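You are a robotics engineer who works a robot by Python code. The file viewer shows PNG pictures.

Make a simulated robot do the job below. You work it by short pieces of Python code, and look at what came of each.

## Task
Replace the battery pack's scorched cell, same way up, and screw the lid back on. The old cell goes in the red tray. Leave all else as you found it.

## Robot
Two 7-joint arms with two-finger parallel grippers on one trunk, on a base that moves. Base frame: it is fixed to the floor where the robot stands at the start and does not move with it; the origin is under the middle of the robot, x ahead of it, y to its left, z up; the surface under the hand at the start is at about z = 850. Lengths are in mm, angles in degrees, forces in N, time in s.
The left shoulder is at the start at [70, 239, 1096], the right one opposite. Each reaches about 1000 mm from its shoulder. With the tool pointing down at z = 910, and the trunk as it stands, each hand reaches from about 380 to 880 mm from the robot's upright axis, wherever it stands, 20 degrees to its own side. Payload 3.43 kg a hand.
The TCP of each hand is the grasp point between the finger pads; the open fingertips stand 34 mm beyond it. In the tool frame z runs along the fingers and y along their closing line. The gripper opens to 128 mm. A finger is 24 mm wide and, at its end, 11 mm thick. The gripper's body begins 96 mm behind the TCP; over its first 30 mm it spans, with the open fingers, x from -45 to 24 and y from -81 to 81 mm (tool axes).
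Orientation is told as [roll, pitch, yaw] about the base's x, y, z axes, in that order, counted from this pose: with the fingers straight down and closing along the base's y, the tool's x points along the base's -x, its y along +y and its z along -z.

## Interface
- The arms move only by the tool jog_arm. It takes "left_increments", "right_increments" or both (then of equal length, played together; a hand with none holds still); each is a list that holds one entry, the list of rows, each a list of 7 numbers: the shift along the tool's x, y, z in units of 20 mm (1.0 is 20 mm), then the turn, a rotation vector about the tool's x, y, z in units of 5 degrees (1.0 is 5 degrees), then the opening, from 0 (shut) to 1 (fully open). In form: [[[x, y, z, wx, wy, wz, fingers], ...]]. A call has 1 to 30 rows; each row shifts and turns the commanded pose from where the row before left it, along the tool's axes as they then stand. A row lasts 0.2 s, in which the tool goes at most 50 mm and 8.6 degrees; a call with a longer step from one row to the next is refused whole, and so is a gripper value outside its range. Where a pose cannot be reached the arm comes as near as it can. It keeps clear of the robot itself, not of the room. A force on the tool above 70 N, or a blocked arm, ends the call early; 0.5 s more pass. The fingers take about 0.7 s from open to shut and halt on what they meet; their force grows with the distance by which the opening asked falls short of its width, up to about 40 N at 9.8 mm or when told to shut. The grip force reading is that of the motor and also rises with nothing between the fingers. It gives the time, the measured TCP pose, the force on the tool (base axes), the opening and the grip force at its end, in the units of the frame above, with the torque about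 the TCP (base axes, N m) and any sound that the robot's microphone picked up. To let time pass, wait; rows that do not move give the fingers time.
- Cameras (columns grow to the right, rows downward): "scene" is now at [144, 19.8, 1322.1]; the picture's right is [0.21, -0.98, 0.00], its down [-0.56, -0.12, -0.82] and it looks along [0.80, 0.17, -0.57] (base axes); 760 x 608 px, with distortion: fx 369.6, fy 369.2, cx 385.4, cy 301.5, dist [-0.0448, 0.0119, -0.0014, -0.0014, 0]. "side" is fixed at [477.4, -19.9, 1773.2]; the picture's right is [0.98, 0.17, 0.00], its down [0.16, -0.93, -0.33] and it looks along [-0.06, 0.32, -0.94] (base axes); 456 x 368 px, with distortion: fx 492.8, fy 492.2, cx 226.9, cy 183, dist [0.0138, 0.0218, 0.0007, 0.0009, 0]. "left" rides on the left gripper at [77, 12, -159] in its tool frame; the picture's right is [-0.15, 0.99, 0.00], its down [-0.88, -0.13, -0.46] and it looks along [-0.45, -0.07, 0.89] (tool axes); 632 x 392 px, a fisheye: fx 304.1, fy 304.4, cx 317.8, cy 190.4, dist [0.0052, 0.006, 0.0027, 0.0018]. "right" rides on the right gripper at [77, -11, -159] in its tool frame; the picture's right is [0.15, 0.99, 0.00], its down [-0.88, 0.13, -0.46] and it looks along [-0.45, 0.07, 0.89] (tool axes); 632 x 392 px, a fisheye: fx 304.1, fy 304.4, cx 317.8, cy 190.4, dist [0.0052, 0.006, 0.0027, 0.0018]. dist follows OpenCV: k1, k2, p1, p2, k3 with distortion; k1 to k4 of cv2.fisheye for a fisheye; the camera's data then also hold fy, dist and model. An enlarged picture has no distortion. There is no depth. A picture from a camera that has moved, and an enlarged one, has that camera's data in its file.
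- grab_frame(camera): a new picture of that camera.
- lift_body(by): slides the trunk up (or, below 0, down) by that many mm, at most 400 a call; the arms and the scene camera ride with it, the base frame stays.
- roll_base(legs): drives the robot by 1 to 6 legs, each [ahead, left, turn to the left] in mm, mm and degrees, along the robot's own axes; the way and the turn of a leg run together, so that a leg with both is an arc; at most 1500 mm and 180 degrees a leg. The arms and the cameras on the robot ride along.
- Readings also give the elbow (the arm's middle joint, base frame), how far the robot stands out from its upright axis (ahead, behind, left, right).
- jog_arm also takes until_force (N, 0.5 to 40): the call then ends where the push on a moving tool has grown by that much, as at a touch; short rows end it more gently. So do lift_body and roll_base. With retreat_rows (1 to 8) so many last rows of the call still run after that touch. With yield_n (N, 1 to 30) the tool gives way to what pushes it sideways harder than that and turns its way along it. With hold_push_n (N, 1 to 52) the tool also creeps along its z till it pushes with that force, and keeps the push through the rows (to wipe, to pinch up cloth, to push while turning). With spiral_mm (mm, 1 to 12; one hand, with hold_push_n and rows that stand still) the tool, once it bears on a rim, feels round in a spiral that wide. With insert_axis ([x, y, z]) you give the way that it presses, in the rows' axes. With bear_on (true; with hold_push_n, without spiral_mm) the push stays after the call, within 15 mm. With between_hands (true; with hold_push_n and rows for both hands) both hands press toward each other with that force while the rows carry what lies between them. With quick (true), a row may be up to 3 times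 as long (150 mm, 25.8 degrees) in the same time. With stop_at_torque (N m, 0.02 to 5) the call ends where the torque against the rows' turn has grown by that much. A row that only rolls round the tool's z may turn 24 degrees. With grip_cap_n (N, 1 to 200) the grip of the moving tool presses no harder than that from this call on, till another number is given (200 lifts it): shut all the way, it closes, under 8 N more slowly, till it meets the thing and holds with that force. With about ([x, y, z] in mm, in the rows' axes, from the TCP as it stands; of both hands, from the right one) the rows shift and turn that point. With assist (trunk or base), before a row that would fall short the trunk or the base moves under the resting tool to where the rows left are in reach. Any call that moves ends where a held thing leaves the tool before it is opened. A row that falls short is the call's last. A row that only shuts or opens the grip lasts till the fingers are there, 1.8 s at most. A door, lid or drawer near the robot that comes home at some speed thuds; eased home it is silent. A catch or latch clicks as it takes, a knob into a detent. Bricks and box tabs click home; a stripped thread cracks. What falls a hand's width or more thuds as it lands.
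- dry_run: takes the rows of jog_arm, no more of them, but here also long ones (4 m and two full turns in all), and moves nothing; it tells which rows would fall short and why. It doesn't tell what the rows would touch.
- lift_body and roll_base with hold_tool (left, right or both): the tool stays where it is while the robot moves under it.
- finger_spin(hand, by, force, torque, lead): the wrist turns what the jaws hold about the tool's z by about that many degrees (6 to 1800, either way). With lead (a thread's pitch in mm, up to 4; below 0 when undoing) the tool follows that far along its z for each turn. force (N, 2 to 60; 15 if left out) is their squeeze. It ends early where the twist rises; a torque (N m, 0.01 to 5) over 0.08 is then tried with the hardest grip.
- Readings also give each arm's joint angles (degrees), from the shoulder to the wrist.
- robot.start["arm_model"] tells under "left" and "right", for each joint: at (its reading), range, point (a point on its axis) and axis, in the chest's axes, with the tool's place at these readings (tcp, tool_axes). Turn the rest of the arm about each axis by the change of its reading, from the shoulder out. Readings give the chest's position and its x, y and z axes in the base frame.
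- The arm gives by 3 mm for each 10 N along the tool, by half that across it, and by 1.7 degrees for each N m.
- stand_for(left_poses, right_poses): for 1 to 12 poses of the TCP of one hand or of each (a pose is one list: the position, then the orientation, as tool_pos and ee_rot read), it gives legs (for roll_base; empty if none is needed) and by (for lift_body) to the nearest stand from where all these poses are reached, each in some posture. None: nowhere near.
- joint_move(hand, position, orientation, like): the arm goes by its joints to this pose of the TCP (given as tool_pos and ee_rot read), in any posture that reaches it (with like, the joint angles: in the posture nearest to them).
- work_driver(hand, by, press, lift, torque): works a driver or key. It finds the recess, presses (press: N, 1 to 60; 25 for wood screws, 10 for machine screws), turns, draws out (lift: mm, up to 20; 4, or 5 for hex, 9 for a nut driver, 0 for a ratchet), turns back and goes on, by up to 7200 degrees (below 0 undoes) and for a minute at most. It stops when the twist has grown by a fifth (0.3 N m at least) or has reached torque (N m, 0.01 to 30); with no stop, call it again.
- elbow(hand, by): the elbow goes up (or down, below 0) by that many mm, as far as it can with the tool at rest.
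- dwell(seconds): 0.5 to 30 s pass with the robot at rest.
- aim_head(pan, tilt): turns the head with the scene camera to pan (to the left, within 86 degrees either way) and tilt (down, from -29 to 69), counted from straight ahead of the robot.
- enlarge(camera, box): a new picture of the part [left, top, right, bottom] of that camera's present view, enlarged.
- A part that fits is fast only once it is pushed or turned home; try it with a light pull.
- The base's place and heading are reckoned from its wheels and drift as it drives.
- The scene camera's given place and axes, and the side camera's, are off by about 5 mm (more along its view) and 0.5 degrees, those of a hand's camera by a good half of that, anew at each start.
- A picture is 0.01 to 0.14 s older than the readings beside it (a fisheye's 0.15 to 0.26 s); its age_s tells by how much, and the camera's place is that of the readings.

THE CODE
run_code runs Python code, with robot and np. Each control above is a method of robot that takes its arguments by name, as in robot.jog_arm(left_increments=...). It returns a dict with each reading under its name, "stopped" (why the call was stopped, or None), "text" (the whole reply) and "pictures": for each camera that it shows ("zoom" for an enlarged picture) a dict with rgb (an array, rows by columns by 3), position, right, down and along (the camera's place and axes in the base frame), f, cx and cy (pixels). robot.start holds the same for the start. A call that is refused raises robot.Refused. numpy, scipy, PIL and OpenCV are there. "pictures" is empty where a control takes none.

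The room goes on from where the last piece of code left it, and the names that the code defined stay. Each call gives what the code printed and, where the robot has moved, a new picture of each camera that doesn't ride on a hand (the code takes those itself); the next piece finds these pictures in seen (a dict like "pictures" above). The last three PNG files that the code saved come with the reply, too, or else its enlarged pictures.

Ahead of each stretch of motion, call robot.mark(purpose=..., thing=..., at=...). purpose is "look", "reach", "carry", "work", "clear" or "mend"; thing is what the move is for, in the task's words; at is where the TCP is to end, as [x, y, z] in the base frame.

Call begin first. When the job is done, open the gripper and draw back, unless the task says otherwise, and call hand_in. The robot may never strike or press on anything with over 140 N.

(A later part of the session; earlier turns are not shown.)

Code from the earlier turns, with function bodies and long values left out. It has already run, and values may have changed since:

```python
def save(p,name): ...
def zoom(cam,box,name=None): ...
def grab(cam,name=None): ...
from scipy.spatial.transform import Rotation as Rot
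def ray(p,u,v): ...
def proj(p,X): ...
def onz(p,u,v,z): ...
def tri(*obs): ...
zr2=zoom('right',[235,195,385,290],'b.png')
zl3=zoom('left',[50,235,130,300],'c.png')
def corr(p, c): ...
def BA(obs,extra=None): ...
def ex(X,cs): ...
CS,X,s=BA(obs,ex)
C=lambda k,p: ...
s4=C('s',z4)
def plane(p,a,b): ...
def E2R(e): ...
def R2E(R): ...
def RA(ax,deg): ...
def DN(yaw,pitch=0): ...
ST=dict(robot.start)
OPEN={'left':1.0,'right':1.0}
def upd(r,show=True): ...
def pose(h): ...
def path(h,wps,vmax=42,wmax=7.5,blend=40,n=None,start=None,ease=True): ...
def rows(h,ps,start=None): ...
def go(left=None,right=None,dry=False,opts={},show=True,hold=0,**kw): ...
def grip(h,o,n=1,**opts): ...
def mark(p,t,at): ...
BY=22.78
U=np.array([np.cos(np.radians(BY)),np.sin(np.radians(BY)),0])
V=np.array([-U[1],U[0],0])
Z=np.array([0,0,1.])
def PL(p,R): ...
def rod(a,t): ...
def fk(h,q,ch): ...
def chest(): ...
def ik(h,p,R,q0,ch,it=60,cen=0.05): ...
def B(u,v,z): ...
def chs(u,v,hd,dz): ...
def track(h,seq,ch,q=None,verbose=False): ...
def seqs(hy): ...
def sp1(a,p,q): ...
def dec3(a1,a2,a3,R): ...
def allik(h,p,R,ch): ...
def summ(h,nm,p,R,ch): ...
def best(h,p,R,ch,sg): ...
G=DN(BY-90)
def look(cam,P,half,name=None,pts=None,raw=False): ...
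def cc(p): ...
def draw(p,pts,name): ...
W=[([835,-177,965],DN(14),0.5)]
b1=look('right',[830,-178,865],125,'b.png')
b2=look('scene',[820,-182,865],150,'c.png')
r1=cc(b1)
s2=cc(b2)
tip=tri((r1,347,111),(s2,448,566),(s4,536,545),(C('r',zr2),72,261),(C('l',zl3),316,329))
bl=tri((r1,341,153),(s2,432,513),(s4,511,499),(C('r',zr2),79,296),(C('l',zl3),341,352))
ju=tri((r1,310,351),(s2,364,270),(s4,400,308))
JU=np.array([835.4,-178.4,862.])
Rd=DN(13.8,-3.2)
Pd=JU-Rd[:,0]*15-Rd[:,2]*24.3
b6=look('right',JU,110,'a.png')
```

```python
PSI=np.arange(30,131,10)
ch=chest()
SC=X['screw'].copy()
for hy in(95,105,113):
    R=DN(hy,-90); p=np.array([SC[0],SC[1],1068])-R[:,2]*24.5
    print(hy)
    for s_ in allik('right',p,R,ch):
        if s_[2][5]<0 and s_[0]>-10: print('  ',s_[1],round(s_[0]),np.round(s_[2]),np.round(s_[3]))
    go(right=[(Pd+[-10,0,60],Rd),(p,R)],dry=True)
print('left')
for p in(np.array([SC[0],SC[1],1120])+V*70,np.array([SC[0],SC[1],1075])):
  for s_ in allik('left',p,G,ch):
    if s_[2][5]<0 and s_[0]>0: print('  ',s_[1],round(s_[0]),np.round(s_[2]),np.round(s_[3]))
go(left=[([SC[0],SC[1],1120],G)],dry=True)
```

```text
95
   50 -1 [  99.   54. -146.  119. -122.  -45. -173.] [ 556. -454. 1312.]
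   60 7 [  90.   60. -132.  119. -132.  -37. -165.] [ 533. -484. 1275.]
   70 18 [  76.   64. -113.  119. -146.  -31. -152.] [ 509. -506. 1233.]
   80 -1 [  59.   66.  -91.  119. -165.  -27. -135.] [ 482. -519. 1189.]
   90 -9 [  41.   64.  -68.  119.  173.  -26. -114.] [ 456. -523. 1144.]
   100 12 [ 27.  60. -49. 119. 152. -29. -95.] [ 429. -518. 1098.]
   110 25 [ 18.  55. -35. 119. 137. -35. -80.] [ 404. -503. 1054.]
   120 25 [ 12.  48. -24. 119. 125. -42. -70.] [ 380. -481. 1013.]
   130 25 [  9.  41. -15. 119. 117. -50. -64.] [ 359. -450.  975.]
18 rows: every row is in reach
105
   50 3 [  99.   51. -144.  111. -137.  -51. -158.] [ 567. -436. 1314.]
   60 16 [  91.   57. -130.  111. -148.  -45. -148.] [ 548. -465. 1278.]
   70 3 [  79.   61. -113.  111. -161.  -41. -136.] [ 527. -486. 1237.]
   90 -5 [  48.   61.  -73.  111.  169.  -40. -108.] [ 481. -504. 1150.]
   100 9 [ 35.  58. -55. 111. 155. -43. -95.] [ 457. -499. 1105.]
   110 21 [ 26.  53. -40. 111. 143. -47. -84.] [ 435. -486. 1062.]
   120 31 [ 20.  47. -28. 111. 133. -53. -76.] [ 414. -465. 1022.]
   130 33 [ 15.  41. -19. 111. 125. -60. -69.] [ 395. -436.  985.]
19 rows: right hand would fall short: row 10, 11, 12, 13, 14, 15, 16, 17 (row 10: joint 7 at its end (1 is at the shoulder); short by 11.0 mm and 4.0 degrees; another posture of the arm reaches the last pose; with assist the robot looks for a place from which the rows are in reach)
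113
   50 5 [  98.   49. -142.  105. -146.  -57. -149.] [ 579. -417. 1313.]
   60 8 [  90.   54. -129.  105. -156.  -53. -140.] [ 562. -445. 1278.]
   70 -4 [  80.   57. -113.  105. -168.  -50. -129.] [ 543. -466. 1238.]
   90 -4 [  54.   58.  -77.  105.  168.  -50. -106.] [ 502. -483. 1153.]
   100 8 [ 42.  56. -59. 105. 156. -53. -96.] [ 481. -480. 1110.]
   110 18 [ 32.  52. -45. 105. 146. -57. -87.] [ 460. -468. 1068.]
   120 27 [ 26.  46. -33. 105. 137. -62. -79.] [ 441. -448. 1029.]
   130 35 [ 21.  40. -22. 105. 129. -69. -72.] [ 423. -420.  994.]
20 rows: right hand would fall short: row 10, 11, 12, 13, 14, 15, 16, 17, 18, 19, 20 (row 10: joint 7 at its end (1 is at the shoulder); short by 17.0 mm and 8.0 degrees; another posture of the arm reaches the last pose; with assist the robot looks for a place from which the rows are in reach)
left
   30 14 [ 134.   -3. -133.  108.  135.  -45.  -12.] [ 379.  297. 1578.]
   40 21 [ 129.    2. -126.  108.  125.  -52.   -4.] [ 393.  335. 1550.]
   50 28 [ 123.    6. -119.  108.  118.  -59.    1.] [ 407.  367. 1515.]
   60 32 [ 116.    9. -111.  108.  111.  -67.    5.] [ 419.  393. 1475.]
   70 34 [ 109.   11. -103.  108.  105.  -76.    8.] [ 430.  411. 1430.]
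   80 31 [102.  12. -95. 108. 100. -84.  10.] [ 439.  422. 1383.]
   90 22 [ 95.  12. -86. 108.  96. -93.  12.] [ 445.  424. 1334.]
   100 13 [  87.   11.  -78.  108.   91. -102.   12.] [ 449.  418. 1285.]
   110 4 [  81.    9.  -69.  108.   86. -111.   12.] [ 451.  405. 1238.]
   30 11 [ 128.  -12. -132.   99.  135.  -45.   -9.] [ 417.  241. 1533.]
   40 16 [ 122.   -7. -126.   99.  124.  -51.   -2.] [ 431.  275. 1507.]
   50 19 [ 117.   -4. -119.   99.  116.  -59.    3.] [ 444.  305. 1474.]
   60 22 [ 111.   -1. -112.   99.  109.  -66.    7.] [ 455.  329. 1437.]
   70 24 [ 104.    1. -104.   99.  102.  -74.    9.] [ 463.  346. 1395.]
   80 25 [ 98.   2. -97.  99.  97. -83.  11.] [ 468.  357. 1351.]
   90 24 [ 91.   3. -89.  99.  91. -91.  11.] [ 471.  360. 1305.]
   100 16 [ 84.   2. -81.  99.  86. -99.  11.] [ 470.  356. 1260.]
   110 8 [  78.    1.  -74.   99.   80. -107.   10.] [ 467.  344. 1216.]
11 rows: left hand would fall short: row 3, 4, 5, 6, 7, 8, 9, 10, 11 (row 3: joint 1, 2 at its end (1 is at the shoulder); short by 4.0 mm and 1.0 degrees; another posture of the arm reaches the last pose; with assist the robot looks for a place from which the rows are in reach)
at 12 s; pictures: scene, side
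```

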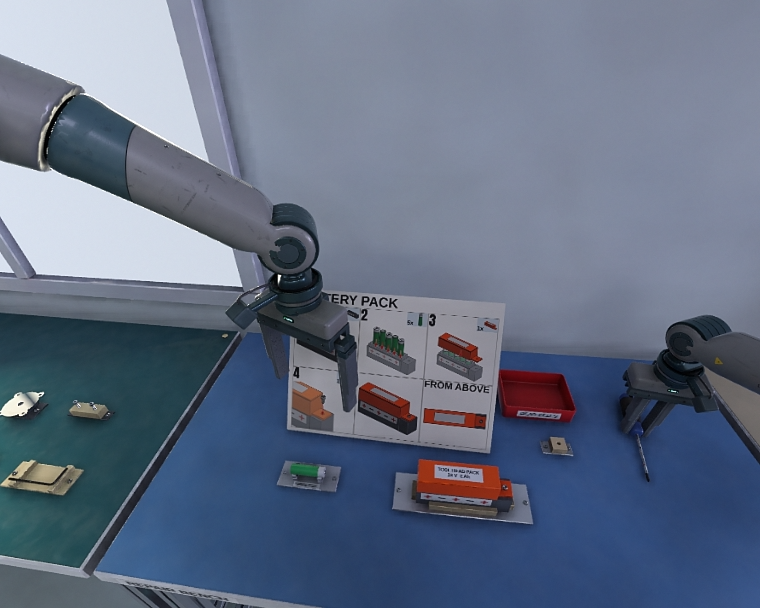

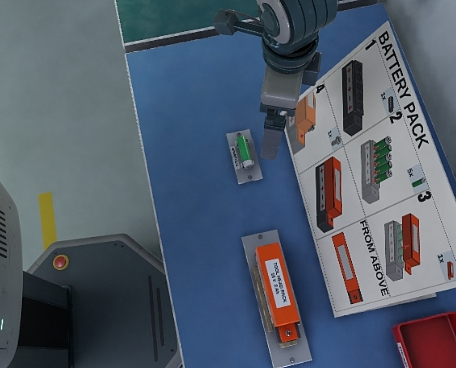

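```python
q0=np.array(ST['left_joint angles']);q1=np.array([109,11,-103,108,105,-76,20.])
for t in np.linspace(0,1,7):
    P,Q,pts,_=fk('left',q0+(q1-q0)*t,ch); print(np.round([P@U,P@V,P[2]]),Q[:,2],np.round(pts[3]))
Rh=DN(95,-90); Ph=np.array([SC[0],SC[1],1068])-Rh[:,2]*24.5
W=[(Pd+[-10,0,60],Rd),(Ph,Rh)]
tips=np.array([p+R@[118,0,24.5] for p,R,o in path('right',W)]); print(np.round(np.c_[tips@U,tips@V,tips[:,2]]).tolist())
assert tips[2:,2].min()>895
mark('carry','screwdriver',Ph)
go(right=W)
print('target',Ph)
c1=look('right',Ph+Rh@[30,0,24],110,'a.png')
c2=look('scene',[SC[0],SC[1],1030],170,'b.png')
```

```text
[ 584.  138. 1093.] [ 0. -0. -1.] [ 275.  542. 1516.]
[ 601.  345. 1157.] [ 0.17  0.01 -0.99] [  73.  616. 1512.]
[ 568.  409. 1111.] [ 0.31 -0.2  -0.93] [ -42.  654. 1379.]
[ 585.  301. 1048.] [ 0.36 -0.5  -0.79] [   3.  664. 1224.]
[ 601.  104. 1060.] [ 0.18 -0.69 -0.7 ] [ 171.  637. 1168.]
[ 563.  -59. 1102.] [-0.04 -0.53 -0.85] [ 349.  556. 1255.]
[ 541. -114. 1119.] [ 0.  0. -1.] [ 429.  413. 1429.]
[[597.0, -470.0, 874.0], [590.0, -466.0, 908.0], [581.0, -457.0, 915.0], [573.0, -444.0, 913.0], [567.0, -431.0, 911.0], [561.0, -417.0, 910.0], [557.0, -402.0, 909.0], [553.0, -386.0, 908.0], [551.0, -369.0, 909.0], [549.0, -350.0, 910.0], [547.0, -331.0, 912.0], [546.0, -311.0, 915.0], [545.0, -290.0, 919.0], [544.0, -267.0, 924.0], [543.0, -244.0, 930.0], [542.0, -220.0, 938.0], [540.0, -196.0, 947.0], [539.0, -187.0, 950.0]]
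stopped: None clock 17.8
left tool_pos=[488.3, 356.4, 1090.9] ee_rot=[-0.2, 0.1, -0.3] ft_force=[-1.1, -0.3, 0.6] moment=[0.0, 0.0, 0.03] grip_width=127.9 grip_force=0.0 joint angles=[-49.9, 146.4, 39.8, 120.5, 110.1, -54.2, 47.7]
right tool_pos=[571.4, 15.0, 1066.8] ee_rot=[6.7, -89.5, 88.2] ft_force=[-0.4, 0.5, -1.5] moment=[-0.03, -0.01, 0.0] grip_width=25.8 grip_force=40.1 joint angles=[83.4, 62.5, -122.1, 119.3, -138.7, -32.6, -158.9]
["right joints allow a turn about the tool's z of: [340.0, -30.0]"]
target [ 571.61   12.08 1068.  ]
at 18 s; pictures: scene, side, a.png, b.png
```

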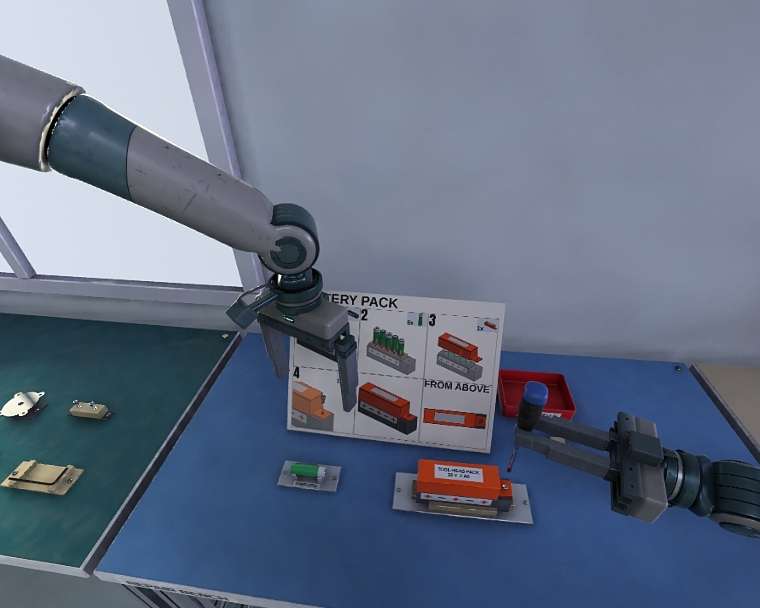

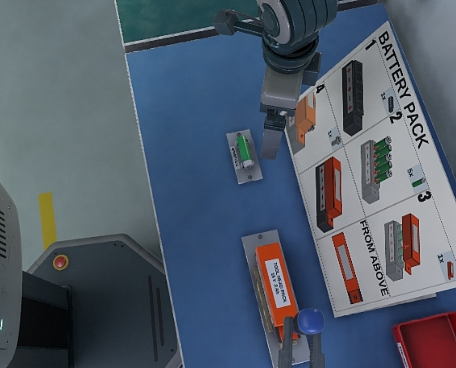

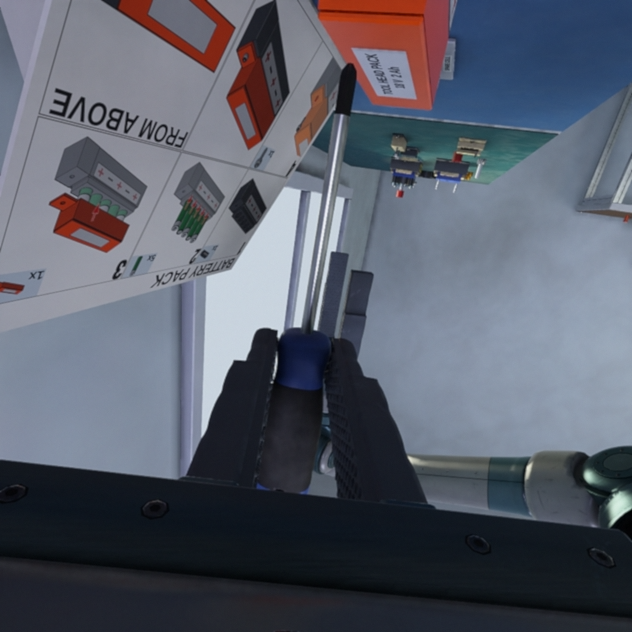

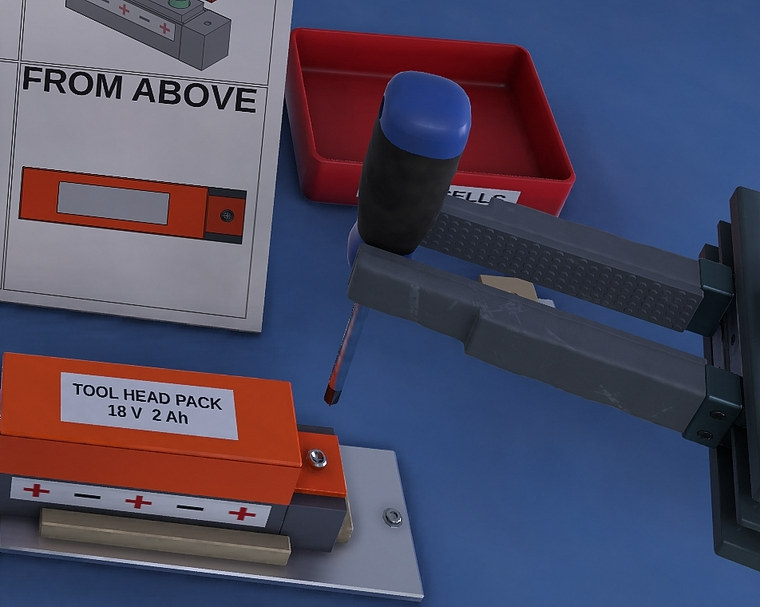

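```python
c3=look('side',[SC[0],SC[1],1110],55,'a.png')
c4=look('scene',[SC[0],SC[1]+3,1095],75,'b.png')
c5=look('left',[SC[0],SC[1],1000],110,'c.png')
p,R=pose('right'); print(p,R)
t=tri((cc(c1),350,65),(cc(c2),329,404)); print(t,R.T@(t[0]-p))
def inhand(pic,u,v,h='right',axis=1,val=0):
    p,R=pic['poses'][h]; o,d=ray(cc(pic),u,v); o=R.T@(o-p); d=R.T@d; return o+d*(val-o[axis])/d[axis]
print(inhand(b6,365,37,axis=2,val=24.5),inhand(c1,350,65,axis=2,val=24.5),inhand(b6,318,321,axis=2,val=24.5),inhand(c1,307,333,axis=2,val=24.5))
```

```text
[ 571.4   15.  1066.8] [[-0.   -1.   -0.09]
 [-0.01 -0.09  1.  ]
 [-1.    0.   -0.01]]
(array([567.95,  38.78, 948.57]), array([0.1, 0.1])) [118.02   1.28  25.01]
[118.23   0.87  24.5 ] [117.84   1.17  24.5 ] [14.61  0.27 24.5 ] [15.28  1.01 24.5 ]
at 18 s; pictures: a.png, b.png, c.png
```

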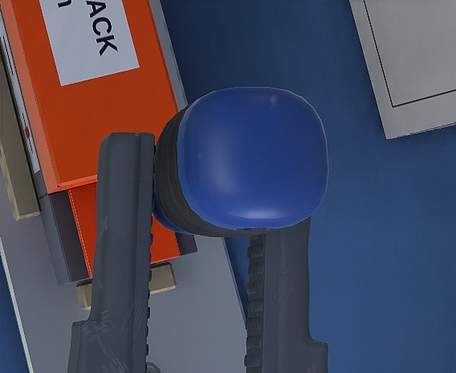

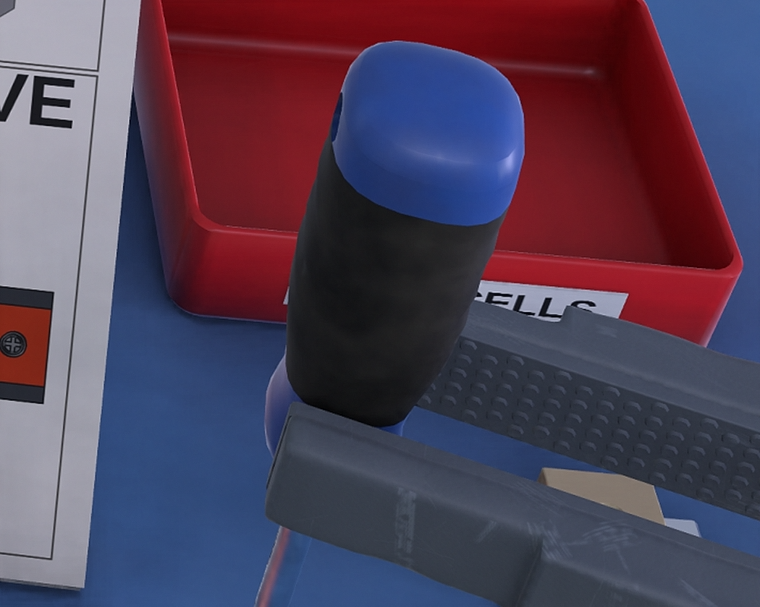

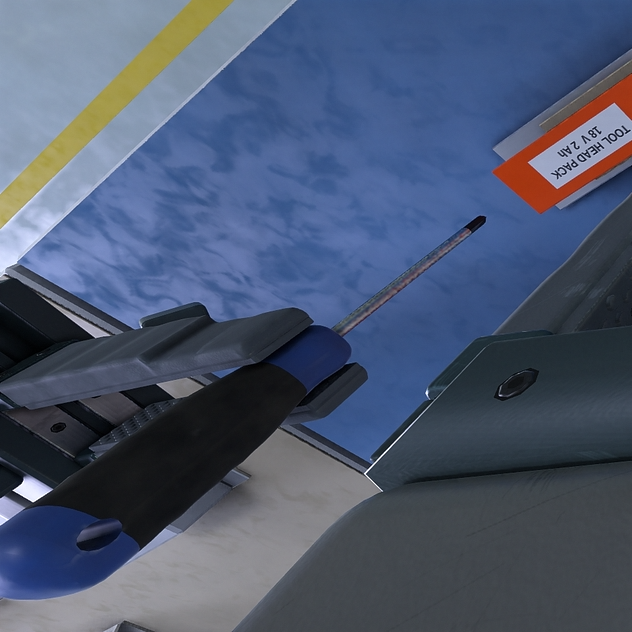

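```python
top=tri((cc(c3),256,155),(cc(c4),436,108)); print(top,R.T@(top[0]-p))
t=tri((cc(c1),350,65),(cc(c2),329,404),(cc(c5),485,218)); print(t)
AX=p+R@[-51,0.3,24.5]; print(AX)
RL=DN(-85)
mark('reach','screwdriver',AX)
pre=AX+RL[:,0]*70
r=upd(robot.joint_move(hand='left',position=[float(x) for x in pre],orientation=[0,0,-85],like=[109,11,-103,108,105,-76,-10]))
print(pre)
d1=look('left',AX+[0,0,-30],120,'a.png')
d2=look('side',AX+[0,30,0],110,'b.png')
```

```text
(array([ 569.36,   40.58, 1148.05]), array([0.09, 0.09])) [-81.47  -0.07  24.96]
(array([568.58,  38.8 , 948.7 ]), array([0.54, 0.7 , 1.2 ]))
[ 569.02   39.83 1117.59]
Traceback (most recent call last):
  File "code22", line 8, in <module>
    r=upd(robot.joint_move(hand='left',position=[float(x) for x in pre],orientation=[0,0,-85],like=[109,11,-103,108,105,-76,-10]))
          ~~~~~~~~~~~~~~~~^^^^^^^^^^^^^^^^^^^^^^^^^^^^^^^^^^^^^^^^^^^^^^^^^^^^^^^^^^^^^^^^^^^^^^^^^^^^^^^^^^^^^^^^^^^^^^^^^^^^^^^
Refused: it found no way there; nothing moved
at 18 s; pictures: scene, side
```

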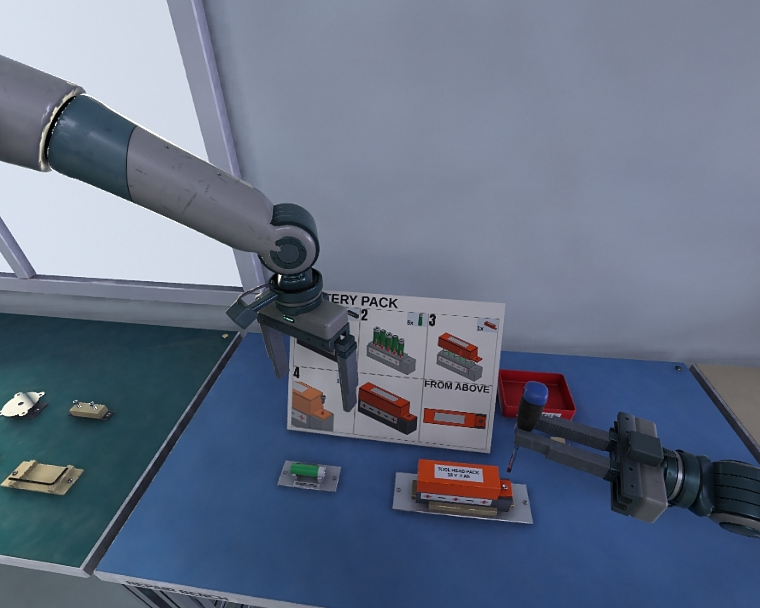

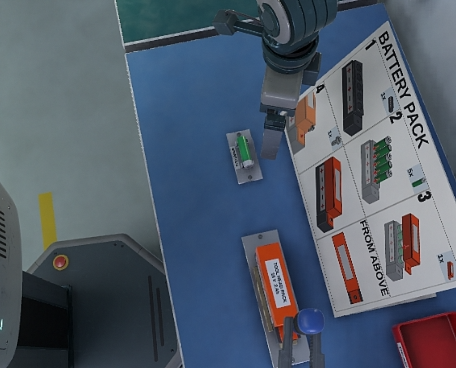

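```python
PSI=np.arange(30,131,10)
q0=np.array(ST['left_joint angles']);P0=fk('left',q0,ch)[0];res=[]
for u in(480,540,600):
  for v in(-100,0,100,200,260):
    for z in(1060,1118):
      P1=B(u,v,z)
      for s_ in allik('left',P1,RL,ch):
        if s_[2][5]<0 and s_[0]>3 and s_[2][1]<90:
            tr=np.array([fk('left',q0+(s_[2]-q0)*t,ch)[0] for t in np.linspace(0,1,13)])
            d=P1-P0;tt=np.clip((tr-P0)@d/(d@d),0,1);dev=np.linalg.norm(tr-P0-tt[:,None]*d,axis=1).max()
            sink=min(P0[2],z)-tr[:,2].min();L=np.linalg.norm(np.diff(tr,axis=0),axis=1).sum()+np.linalg.norm(P1-AX)
            res.append((round(L),round(dev),round(sink),u,v,z,int(s_[1]),np.round(s_[2]).astype(int).tolist(),round((tr@U).max())))
for x in sorted(r for r in res if r[1]<195 and r[2]<45)[:25]: print(x)
print([x for x in res if x[3]==540 and x[4] in(-100,100) and x[5]==1118])
```

```text
(962, 152, 0, 480, 260, 1118, 110, [65, 64, -48, 139, 98, -111, -31], 589)
(983, 169, 7, 480, 260, 1060, 110, [51, 63, -43, 139, 88, -110, -34], 589)
(991, 165, 0, 480, 260, 1118, 100, [83, 69, -70, 139, 98, -101, -32], 592)
(1007, 181, 8, 480, 260, 1060, 100, [67, 68, -63, 139, 89, -100, -33], 591)
(1013, 182, 1, 540, 260, 1118, 110, [68, 61, -52, 128, 93, -111, -38], 597)
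(1029, 179, 4, 480, 260, 1118, 90, [106, 70, -97, 139, 99, -91, -34], 594)
(1035, 188, 4, 540, 260, 1118, 100, [83, 65, -71, 128, 96, -102, -39], 598)
(1068, 185, 13, 480, 260, 1118, 80, [127, 67, -122, 139, 101, -81, -35], 595)
(1107, 183, 22, 480, 260, 1118, 70, [141, 61, -141, 139, 102, -71, -37], 596)
[(1012, 245, 8, 540, -100, 1118, 30, [134, -1, -135, 110, 134, -44, -30], 608), (978, 253, 19, 540, -100, 1118, 40, [129, 3, -127, 110, 124, -51, -22], 609), (957, 259, 28, 540, -100, 1118, 50, [123, 7, -120, 110, 117, -59, -17], 610), (942, 263, 36, 540, -100, 1118, 60, [116, 11, -112, 110, 110, -67, -13], 610), (948, 271, 46, 540, -100, 1118, 70, [109, 13, -104, 110, 105, -75, -10], 609), (966, 278, 58, 540, -100, 1118, 80, [102, 14, -95, 110, 100, -84, -8], 609), (986, 285, 69, 540, -100, 1118, 90, [95, 14, -86, 110, 96, -93, -7], 608), (1006, 290, 80, 540, -100, 1118, 100, [87, 13, -78, 110, 91, -102, -6], 608), (1028, 295, 93, 540, -100, 1118, 110, [80, 11, -69, 110, 87, -111, -6], 607), (1025, 263, 25, 540, 100, 1118, 50, [133, 30, -136, 127, 111, -55, -28], 602), (993, 275, 27, 540, 100, 1118, 60, [126, 36, -126, 127, 107, -64, -24], 602), (976, 282, 27, 540, 100, 1118, 70, [117, 40, -114, 127, 103, -73, -22], 601), (968, 285, 30, 540, 100, 1118, 80, [107, 42, -101, 127, 100, -83, -20], 600), (969, 285, 32, 540, 100, 1118, 90, [97, 43, -88, 127, 98, -92, -18], 599), (972, 286, 35, 540, 100, 1118, 100, [86, 41, -75, 127, 95, -102, -17], 598), (977, 289, 38, 540, 100, 1118, 110, [77, 39, -63, 127, 93, -111, -16], 597)]
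at 18 s; pictures: none, as the robot has not moved
```

```python
mark('reach','screwdriver',AX)
r=upd(robot.joint_move(hand='left',position=[float(x) for x in B(495,255,1118)],orientation=[0,0,-85],like=[80,67,-66,137,98,-103,-33]))
W=[(AX+RL[:,0]*120,RL,0.6),(AX+RL[:,0]*45,RL,0.5)]
r=go(left=W+[(AX,RL)],dry=True)
if 'every row' in r['text']:
    go(left=W); print(W[-1][0])
    d1=look('left',AX+[0,0,-30],120,'a.png',[AX,t[0] if False else p+R@[118,1,25]])
    d2=look('scene',AX+[0,30,0],130,'b.png')
```

```text
stopped: None clock 25.2
left tool_pos=[358.1, 426.5, 1118.2] ee_rot=[0.0, -0.2, -85.1] ft_force=[0.2, -0.3, 0.9] moment=[-0.04, 0.04, -0.01] grip_width=127.9 grip_force=0.1 joint angles=[78.5, 66.2, -64.6, 136.7, 97.7, -103.3, -32.1]
right tool_pos=[572.3, 15.8, 1067.4] ee_rot=[10.5, -89.4, 84.4] ft_force=[-0.2, 0.2, -1.2] moment=[-0.06, 0.03, -0.02] grip_width=25.8 grip_force=40.2 joint angles=[82.7, 62.5, -121.4, 119.1, -139.2, -32.5, -158.5]
13 rows: every row is in reach
stopped: None clock 28.0
left tool_pos=[566.4, 81.9, 1119.4] ee_rot=[0.1, 0.1, -84.9] ft_force=[0.6, 0.1, 0.4] moment=[0.0, 0.0, -0.03] grip_width=63.8 grip_force=0.1 joint angles=[92.2, 8.0, -82.7, 102.6, 93.4, -97.0, -7.5]
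right tool_pos=[572.5, 15.4, 1067.3] ee_rot=[12.2, -89.6, 82.7] ft_force=[-1.1, -0.1, -0.9] moment=[-0.04, 0.01, 0.02] grip_width=25.8 grip_force=39.9 joint angles=[83.3, 62.6, -121.6, 119.7, -138.9, -32.1, -158.6]
["left joints allow a turn about the tool's z of: [160.0, -180.0]"]
[ 565.1    84.66 1117.59]
at 28 s; pictures: scene, side, a.png, b.png
```

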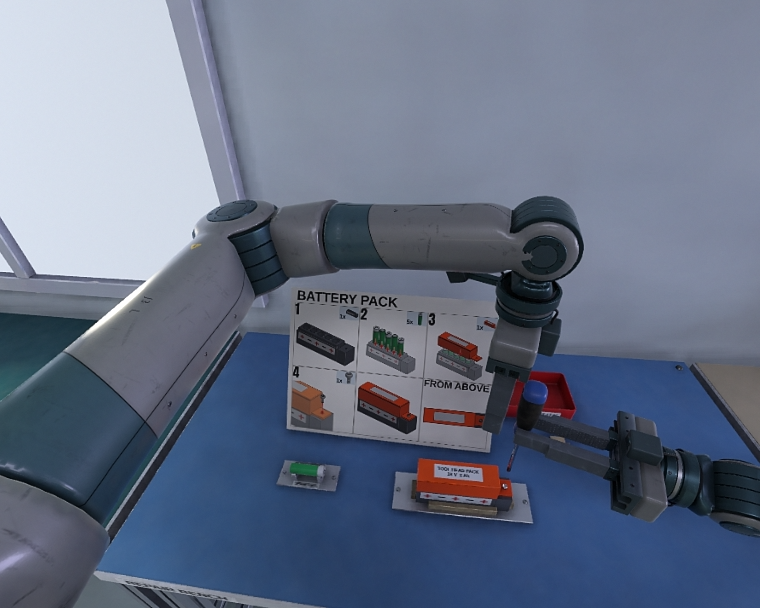

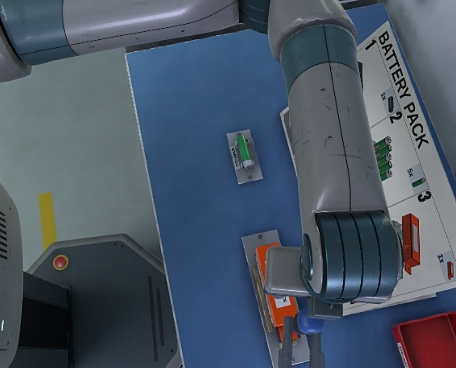

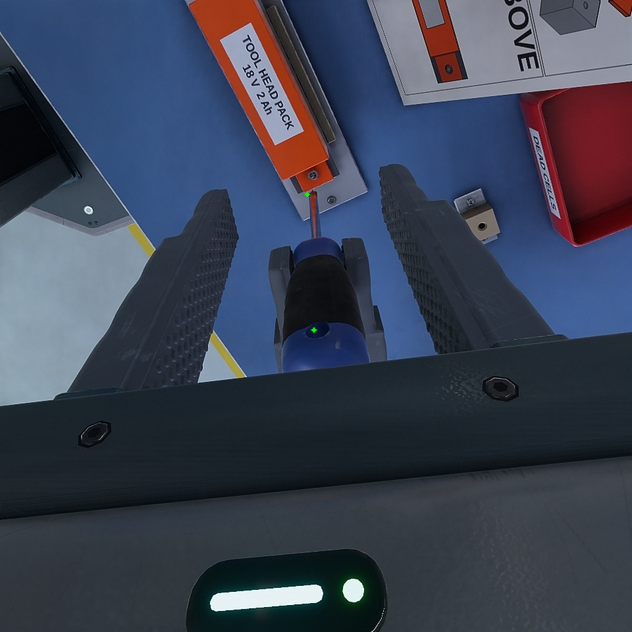

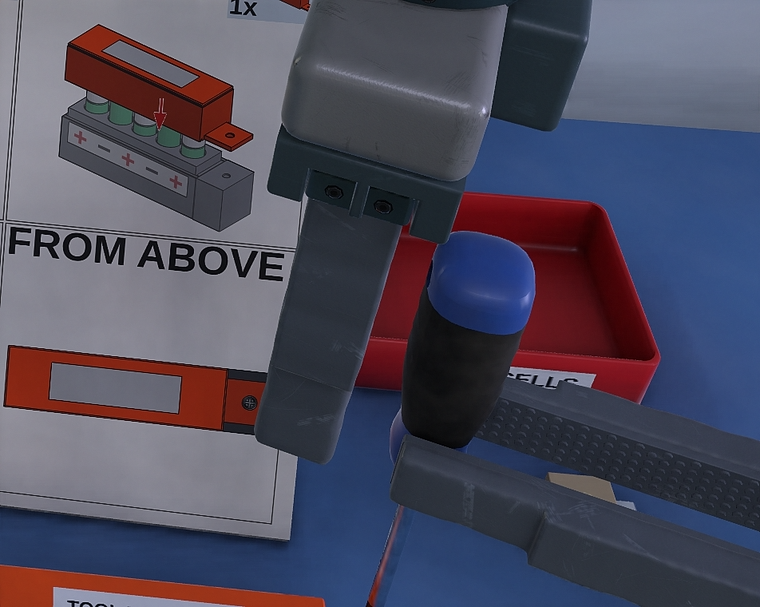

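```python
p,R=pose('right'); AX=p+R@[-50,0.2,24.9]; print(AX,R[:,0])
RL2=np.array([R[:,2],-R[:,1],R[:,0]]).T; print(R2E(RL2))
RL3=Rot.from_matrix([RL2,RL]).mean().as_matrix()
go(left=[(AX,RL3,0.36)],vmax=25)
e1=look('scene',AX+[0,0,-20],90,'a.png')
e2=look('right',AX+[0,0,-60],110,'b.png')
e3=look('left',AX+[0,0,-40],70,'c.png')
```

```text
[ 570.22   40.54 1117.13] [-0.   -0.01 -1.  ]
[ -0.08  -0.39 -85.1 ]
stopped: None clock 30.0
left tool_pos=[570.2, 42.8, 1115.8] ee_rot=[-0.5, 0.0, -84.9] ft_force=[-0.5, 0.2, 0.3] moment=[0.01, -0.02, 0.03] grip_width=45.7 grip_force=0.0 joint angles=[91.8, 3.1, -82.9, 98.8, 93.1, -96.8, -6.3]
right tool_pos=[571.6, 15.1, 1066.8] ee_rot=[13.2, -89.6, 81.8] ft_force=[0.4, 0.6, -0.9] moment=[-0.06, 0.03, 0.04] grip_width=25.8 grip_force=40.0 joint angles=[83.3, 62.7, -121.6, 119.7, -138.9, -32.1, -158.5]
["left joints allow a turn about the tool's z of: [160.0, -180.0]"]
at 30 s; pictures: scene, side, a.png, b.png, c.png
```

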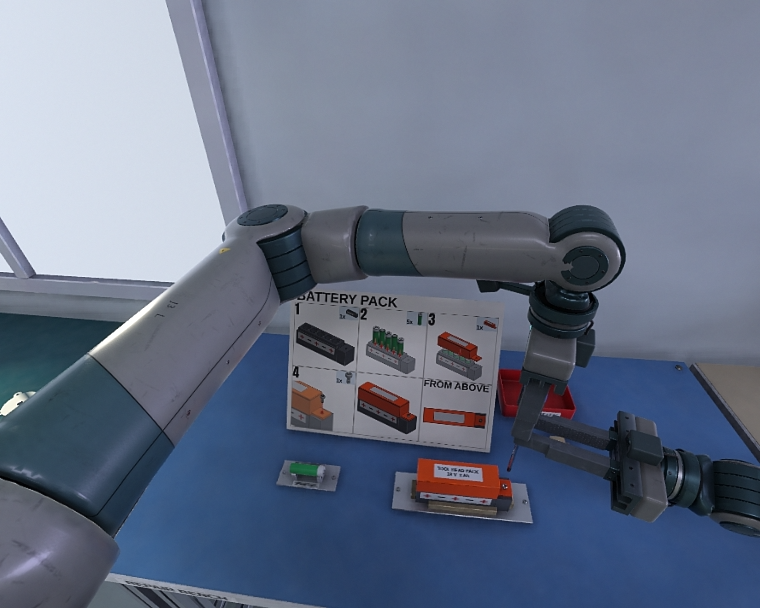

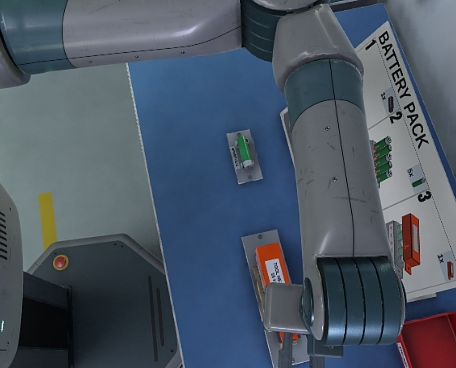

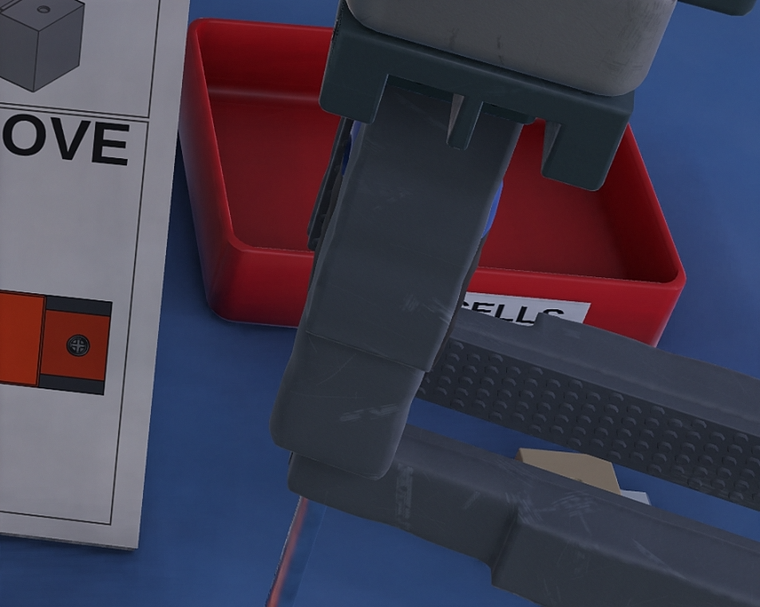

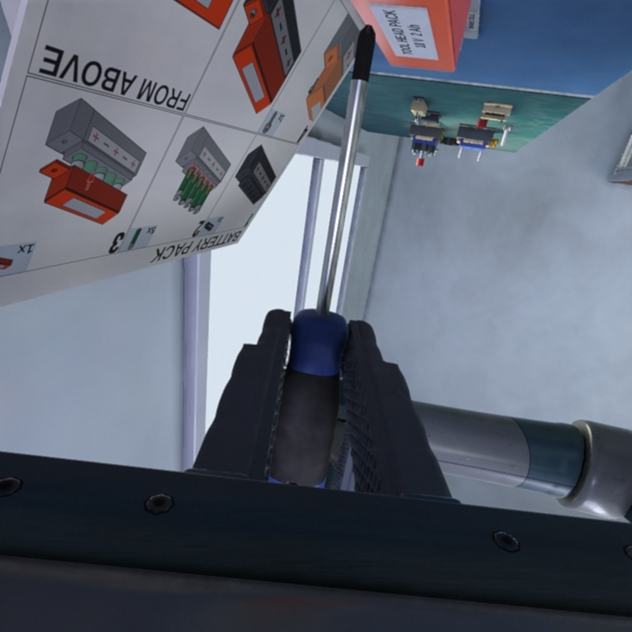

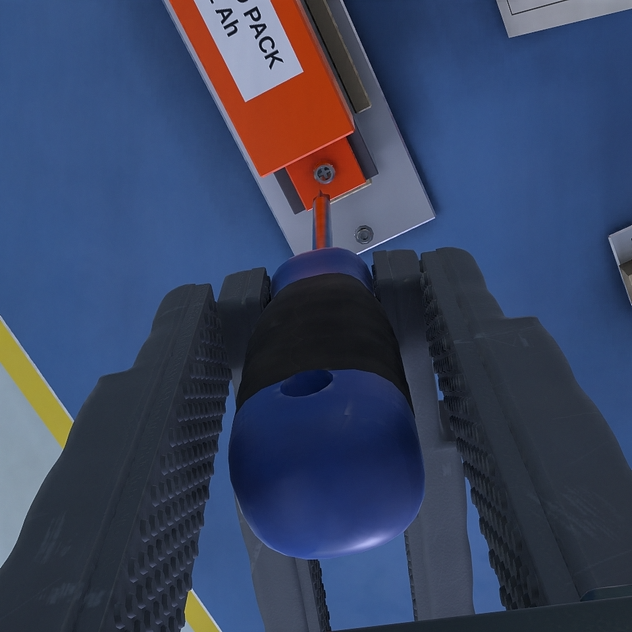

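```python
CMD={h:pose(h) for h in('left','right')}
def sync(h): CMD[h]=pose(h)
def go(left=None,right=None,dry=False,opts={},show=True,hold=0,then=None,**kw):
    W={h:w for h,w in(('left',left),('right',right)) if w}
    n=kw.pop('n',None) or max(len(path(h,w,start=CMD[h],**kw)) for h,w in W.items()); kw=dict(kw,n=n)
    PS={h:path(h,w,start=CMD[h],**kw) for h,w in W.items()}
    RW={h:rows(h,PS[h],start=CMD[h]) for h in W}
    for h in RW:
        if then is not None: RW[h]+=[[0]*6+[then]]
        RW[h]+=[[0]*6+[RW[h][-1][6]]]*hold
    n=len(RW[h])
    if dry:
        r=robot.dry_run(**{h+'_increments':[RW[h][:30]] for h in RW}); print(n,'rows:',r['text']); return r
    for i in range(0,n,30):
        r=robot.jog_arm(**{h+'_increments':[RW[h][i:i+30]] for h in RW},**opts)
        for h in RW: OPEN[h]=RW[h][i:i+30][-1][6]
        if r['stopped']: break
    upd(r,show)
    for h in W:
        e=pose(h)[0]-PS[h][-1][0]
        if show: print(h,'err',e,'uvz',np.array([U,V,Z])@pose(h)[0])
        if r['stopped'] or np.linalg.norm(e)>6 or 'hold_push_n' in opts or 'yield_n' in opts: sync(h)
        else: CMD[h]=PS[h][-1][:2]
    return r
pl,Rl_=pose('left')
go(left=[(pl+[0,-2.4,0.6],None,0.30)],n=1,then=0.0,opts=dict(grip_cap_n=200))
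HO={h:pose(h) for h in('left','right')}
f1=look('left',AX+[0,0,-40],70,'a.png')
```

```text
stopped: None clock 30.8
left tool_pos=[569.6, 41.3, 1115.0] ee_rot=[-0.5, 0.1, -84.9] ft_force=[0.9, 2.4, 0.4] moment=[0.01, -0.04, 0.01] grip_width=32.2 grip_force=40.4 joint angles=[91.8, 2.9, -83.0, 98.8, 93.0, -96.8, -6.2]
right tool_pos=[571.2, 12.9, 1066.9] ee_rot=[23.6, -89.7, 71.4] ft_force=[-1.8, -2.8, 0.0] moment=[0.04, 0.01, 0.06] grip_width=25.7 grip_force=40.0 joint angles=[83.3, 62.7, -121.7, 119.6, -139.0, -32.4, -158.5]
["left joints allow a turn about the tool's z of: [160.0, -180.0]"]
left err [-0.6  0.9 -1.4] uvz [ 541.16 -182.47 1115.  ]
at 31 s; pictures: scene, side, a.png
```

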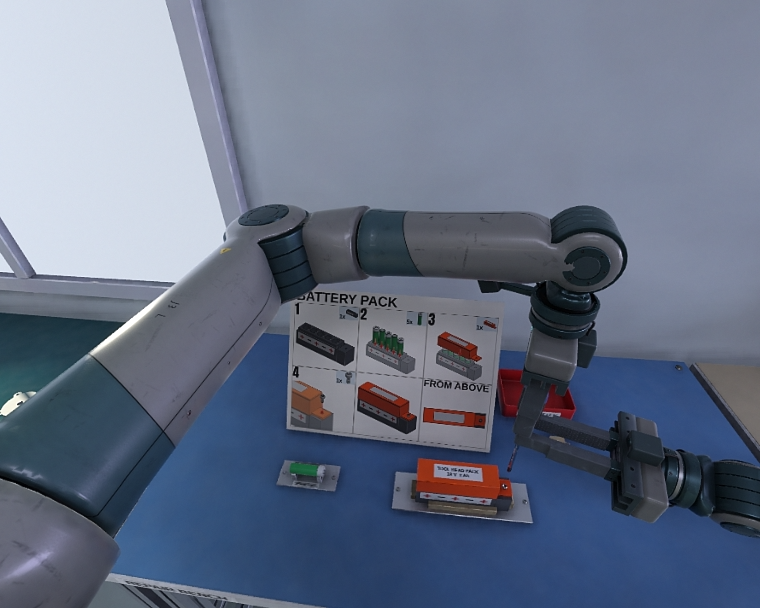

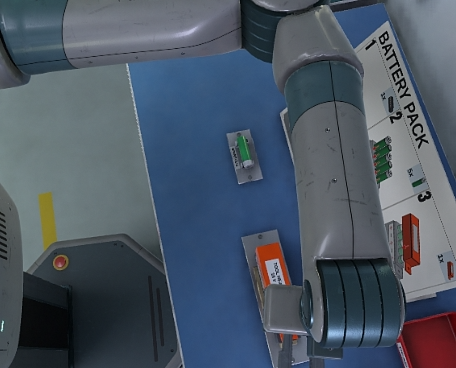

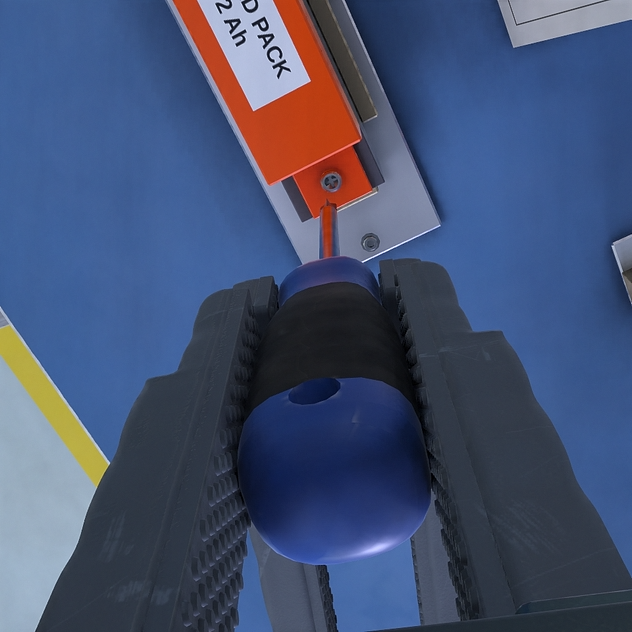

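```python
p,R=CMD['right']
WAIT=B(535,-410,975)
W=[(p-R[:,2]*55,R,0.36),(WAIT,DN(BY),0.2)]
OPEN['right']=0.36
r=go(right=W,dry=True)
if 'every row' in r['text']:
    mark('clear','screwdriver',WAIT)
    grip('right',0.36)
    g0=look('right',AX+[0,0,-60],110)
    g1=look('scene',AX+[0,0,-130],70)
    go(right=W)
    g2=look('right',SC+[0,0,35],55,'a.png',[SC])
    g3=look('scene',SC+[0,0,30],45,'b.png',[SC])
    g4=look('left',SC+[0,0,10],35,'c.png',[SC])
```

```text
18 rows: right hand would fall short: row 8, 9, 10, 11, 12, 13, 14 (row 8: joint 3, 5 at its end (1 is at the shoulder); short by 11.0 mm and 7.0 degrees; another posture of the arm reaches the last pose; with assist the robot looks for a place from which the rows are in reach)
at 31 s; pictures: scene, side
```

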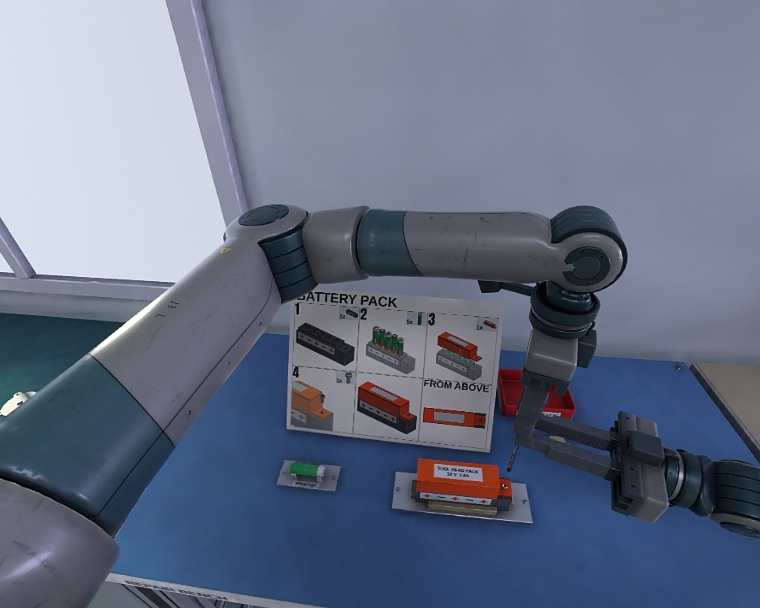

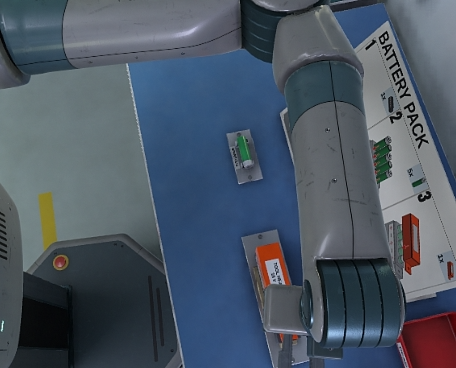

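```python
PSI=np.arange(30,131,5)
def nearest(h,p,R,q,sg=None,mm=8):
    so=[s for s in allik(h,p,R,chest()) if s[0]>mm and (sg is None or s[2][5]*sg>0)]
    return min(so,key=lambda s:np.linalg.norm(s[2]-q))[2] if so else None
def jline(h,qa,qb,A,Bp,n=6):
    ch=chest(); pa,Ra,_,_=fk(h,qa,ch); pb,Rb,_,_=fk(h,qb,ch); out=[]
    for t in np.linspace(0,1,n+1)[1:]:
        P,Q,_,_=fk(h,qa+(qb-qa)*t,ch); out.append((P+(A[0]-pa)*(1-t)+(Bp[0]-pb)*t,Rot.from_matrix(Q).as_matrix()))
    out[-1]=(np.array(Bp[0],float),Bp[1]); return out
qa=nearest('right',p-R[:,2]*55,R,np.array(ST['right_joint angles'])); qb=nearest('right',WAIT,DN(BY),qa,1,12); print(qa,qb)
J=jline('right',qa,qb,(p-R[:,2]*55,R),(WAIT,DN(BY)))
for P,Q in J: print(np.array([U,V,Z])@P,Q[:,2])
W=[(p-R[:,2]*55,R,0.36)]+[(P,Q,0.36-0.16*(i+1)/6) for i,(P,Q) in enumerate(J)]
r=go(right=W,dry=True)
```

```text
[  91.05   66.84 -132.04  117.3  -143.87  -40.09 -154.19] [ 109.51   54.41 -130.84  117.15  -91.06   63.1  -126.37]
[ 569.4  -269.18 1035.73] [ 0.08  0.97 -0.23]
[ 603.03 -289.91 1004.51] [ 0.19  0.87 -0.46]
[ 614.61 -317.84  977.99] [ 0.24  0.7  -0.67]
[ 604.63 -349.1   961.19] [ 0.22  0.49 -0.84]
[ 576.27 -380.56  958.93] [ 0.13  0.25 -0.96]
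[ 535. -410.  975.] [ 0.  0. -1.]
18 rows: every row is in reach
at 31 s; pictures: scene, side
```

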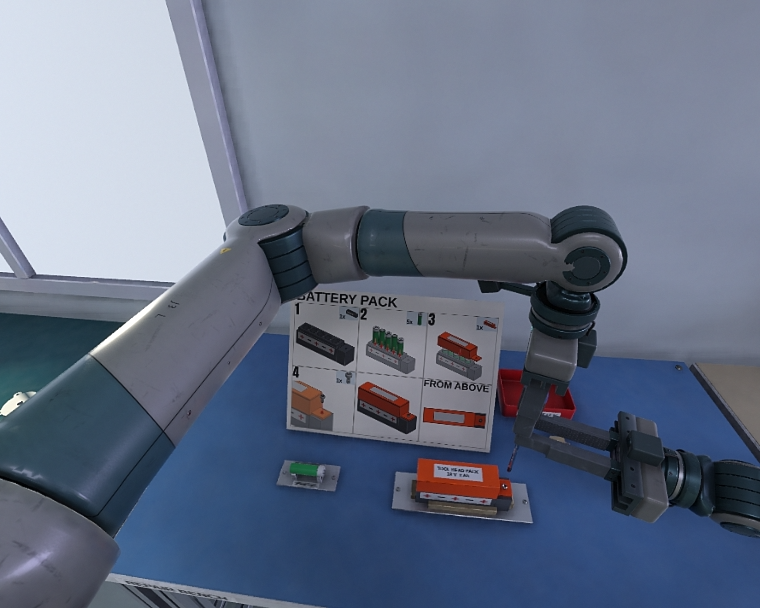

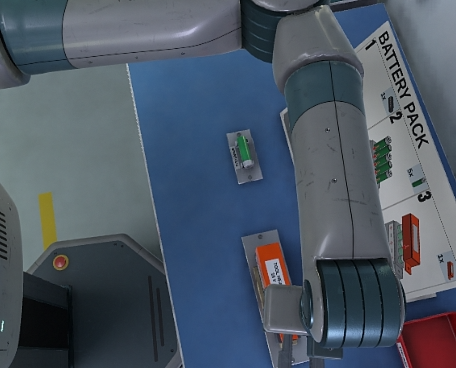

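```python
W_out=W
mark('clear','screwdriver',WAIT)
grip('right',0.36)
g0=look('right',AX+[0,0,-60],110)
g1=look('scene',AX+[0,0,-130],70)
go(right=W)
g2=look('right',SC+[0,0,30],50,'a.png',[SC])
g3=look('scene',SC+[0,0,30],45,'b.png',[SC])
g4=look('left',SC+[0,0,10],35,'c.png',[SC])
```

```text
stopped: None clock 31.5
left tool_pos=[568.6, 41.6, 1114.7] ee_rot=[-0.6, 0.0, -85.0] ft_force=[-0.2, 0.0, 0.0] moment=[0.0, 0.02, 0.0] grip_width=32.2 grip_force=40.0 joint angles=[91.7, 2.8, -83.0, 98.8, 93.1, -96.8, -6.1]
right tool_pos=[572.3, 14.1, 1067.2] ee_rot=[38.4, -89.8, 56.7] ft_force=[0.0, -0.3, -0.2] moment=[0.01, -0.02, 0.01] grip_width=45.8 grip_force=0.0 joint angles=[83.2, 62.6, -121.6, 119.5, -138.9, -32.5, -158.5]
["right joints allow a turn about the tool's z of: [340.0, -30.0]"]
stopped: None clock 35.5
left tool_pos=[569.1, 41.9, 1114.9] ee_rot=[-0.6, 0.0, -84.9] ft_force=[0.4, 1.0, -1.1] moment=[0.01, 0.0, -0.01] grip_width=32.2 grip_force=40.1 joint angles=[91.6, 2.8, -83.1, 98.8, 92.9, -96.6, -6.1]
right tool_pos=[652.3, -173.3, 976.0] ee_rot=[0.3, -0.3, 22.7] ft_force=[0.1, 0.7, 0.4] moment=[-0.01, 0.03, 0.01] grip_width=25.8 grip_force=0.0 joint angles=[104.3, 57.6, -123.2, 118.1, -93.6, 67.4, -126.2]
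["right joints allow a turn about the tool's z of: [300.0, -40.0]"]
right err [ 0.28 -2.43  1.  ] uvz [ 534.32 -412.35  976.  ]
at 36 s; pictures: scene, side, a.png, b.png, c.png
```

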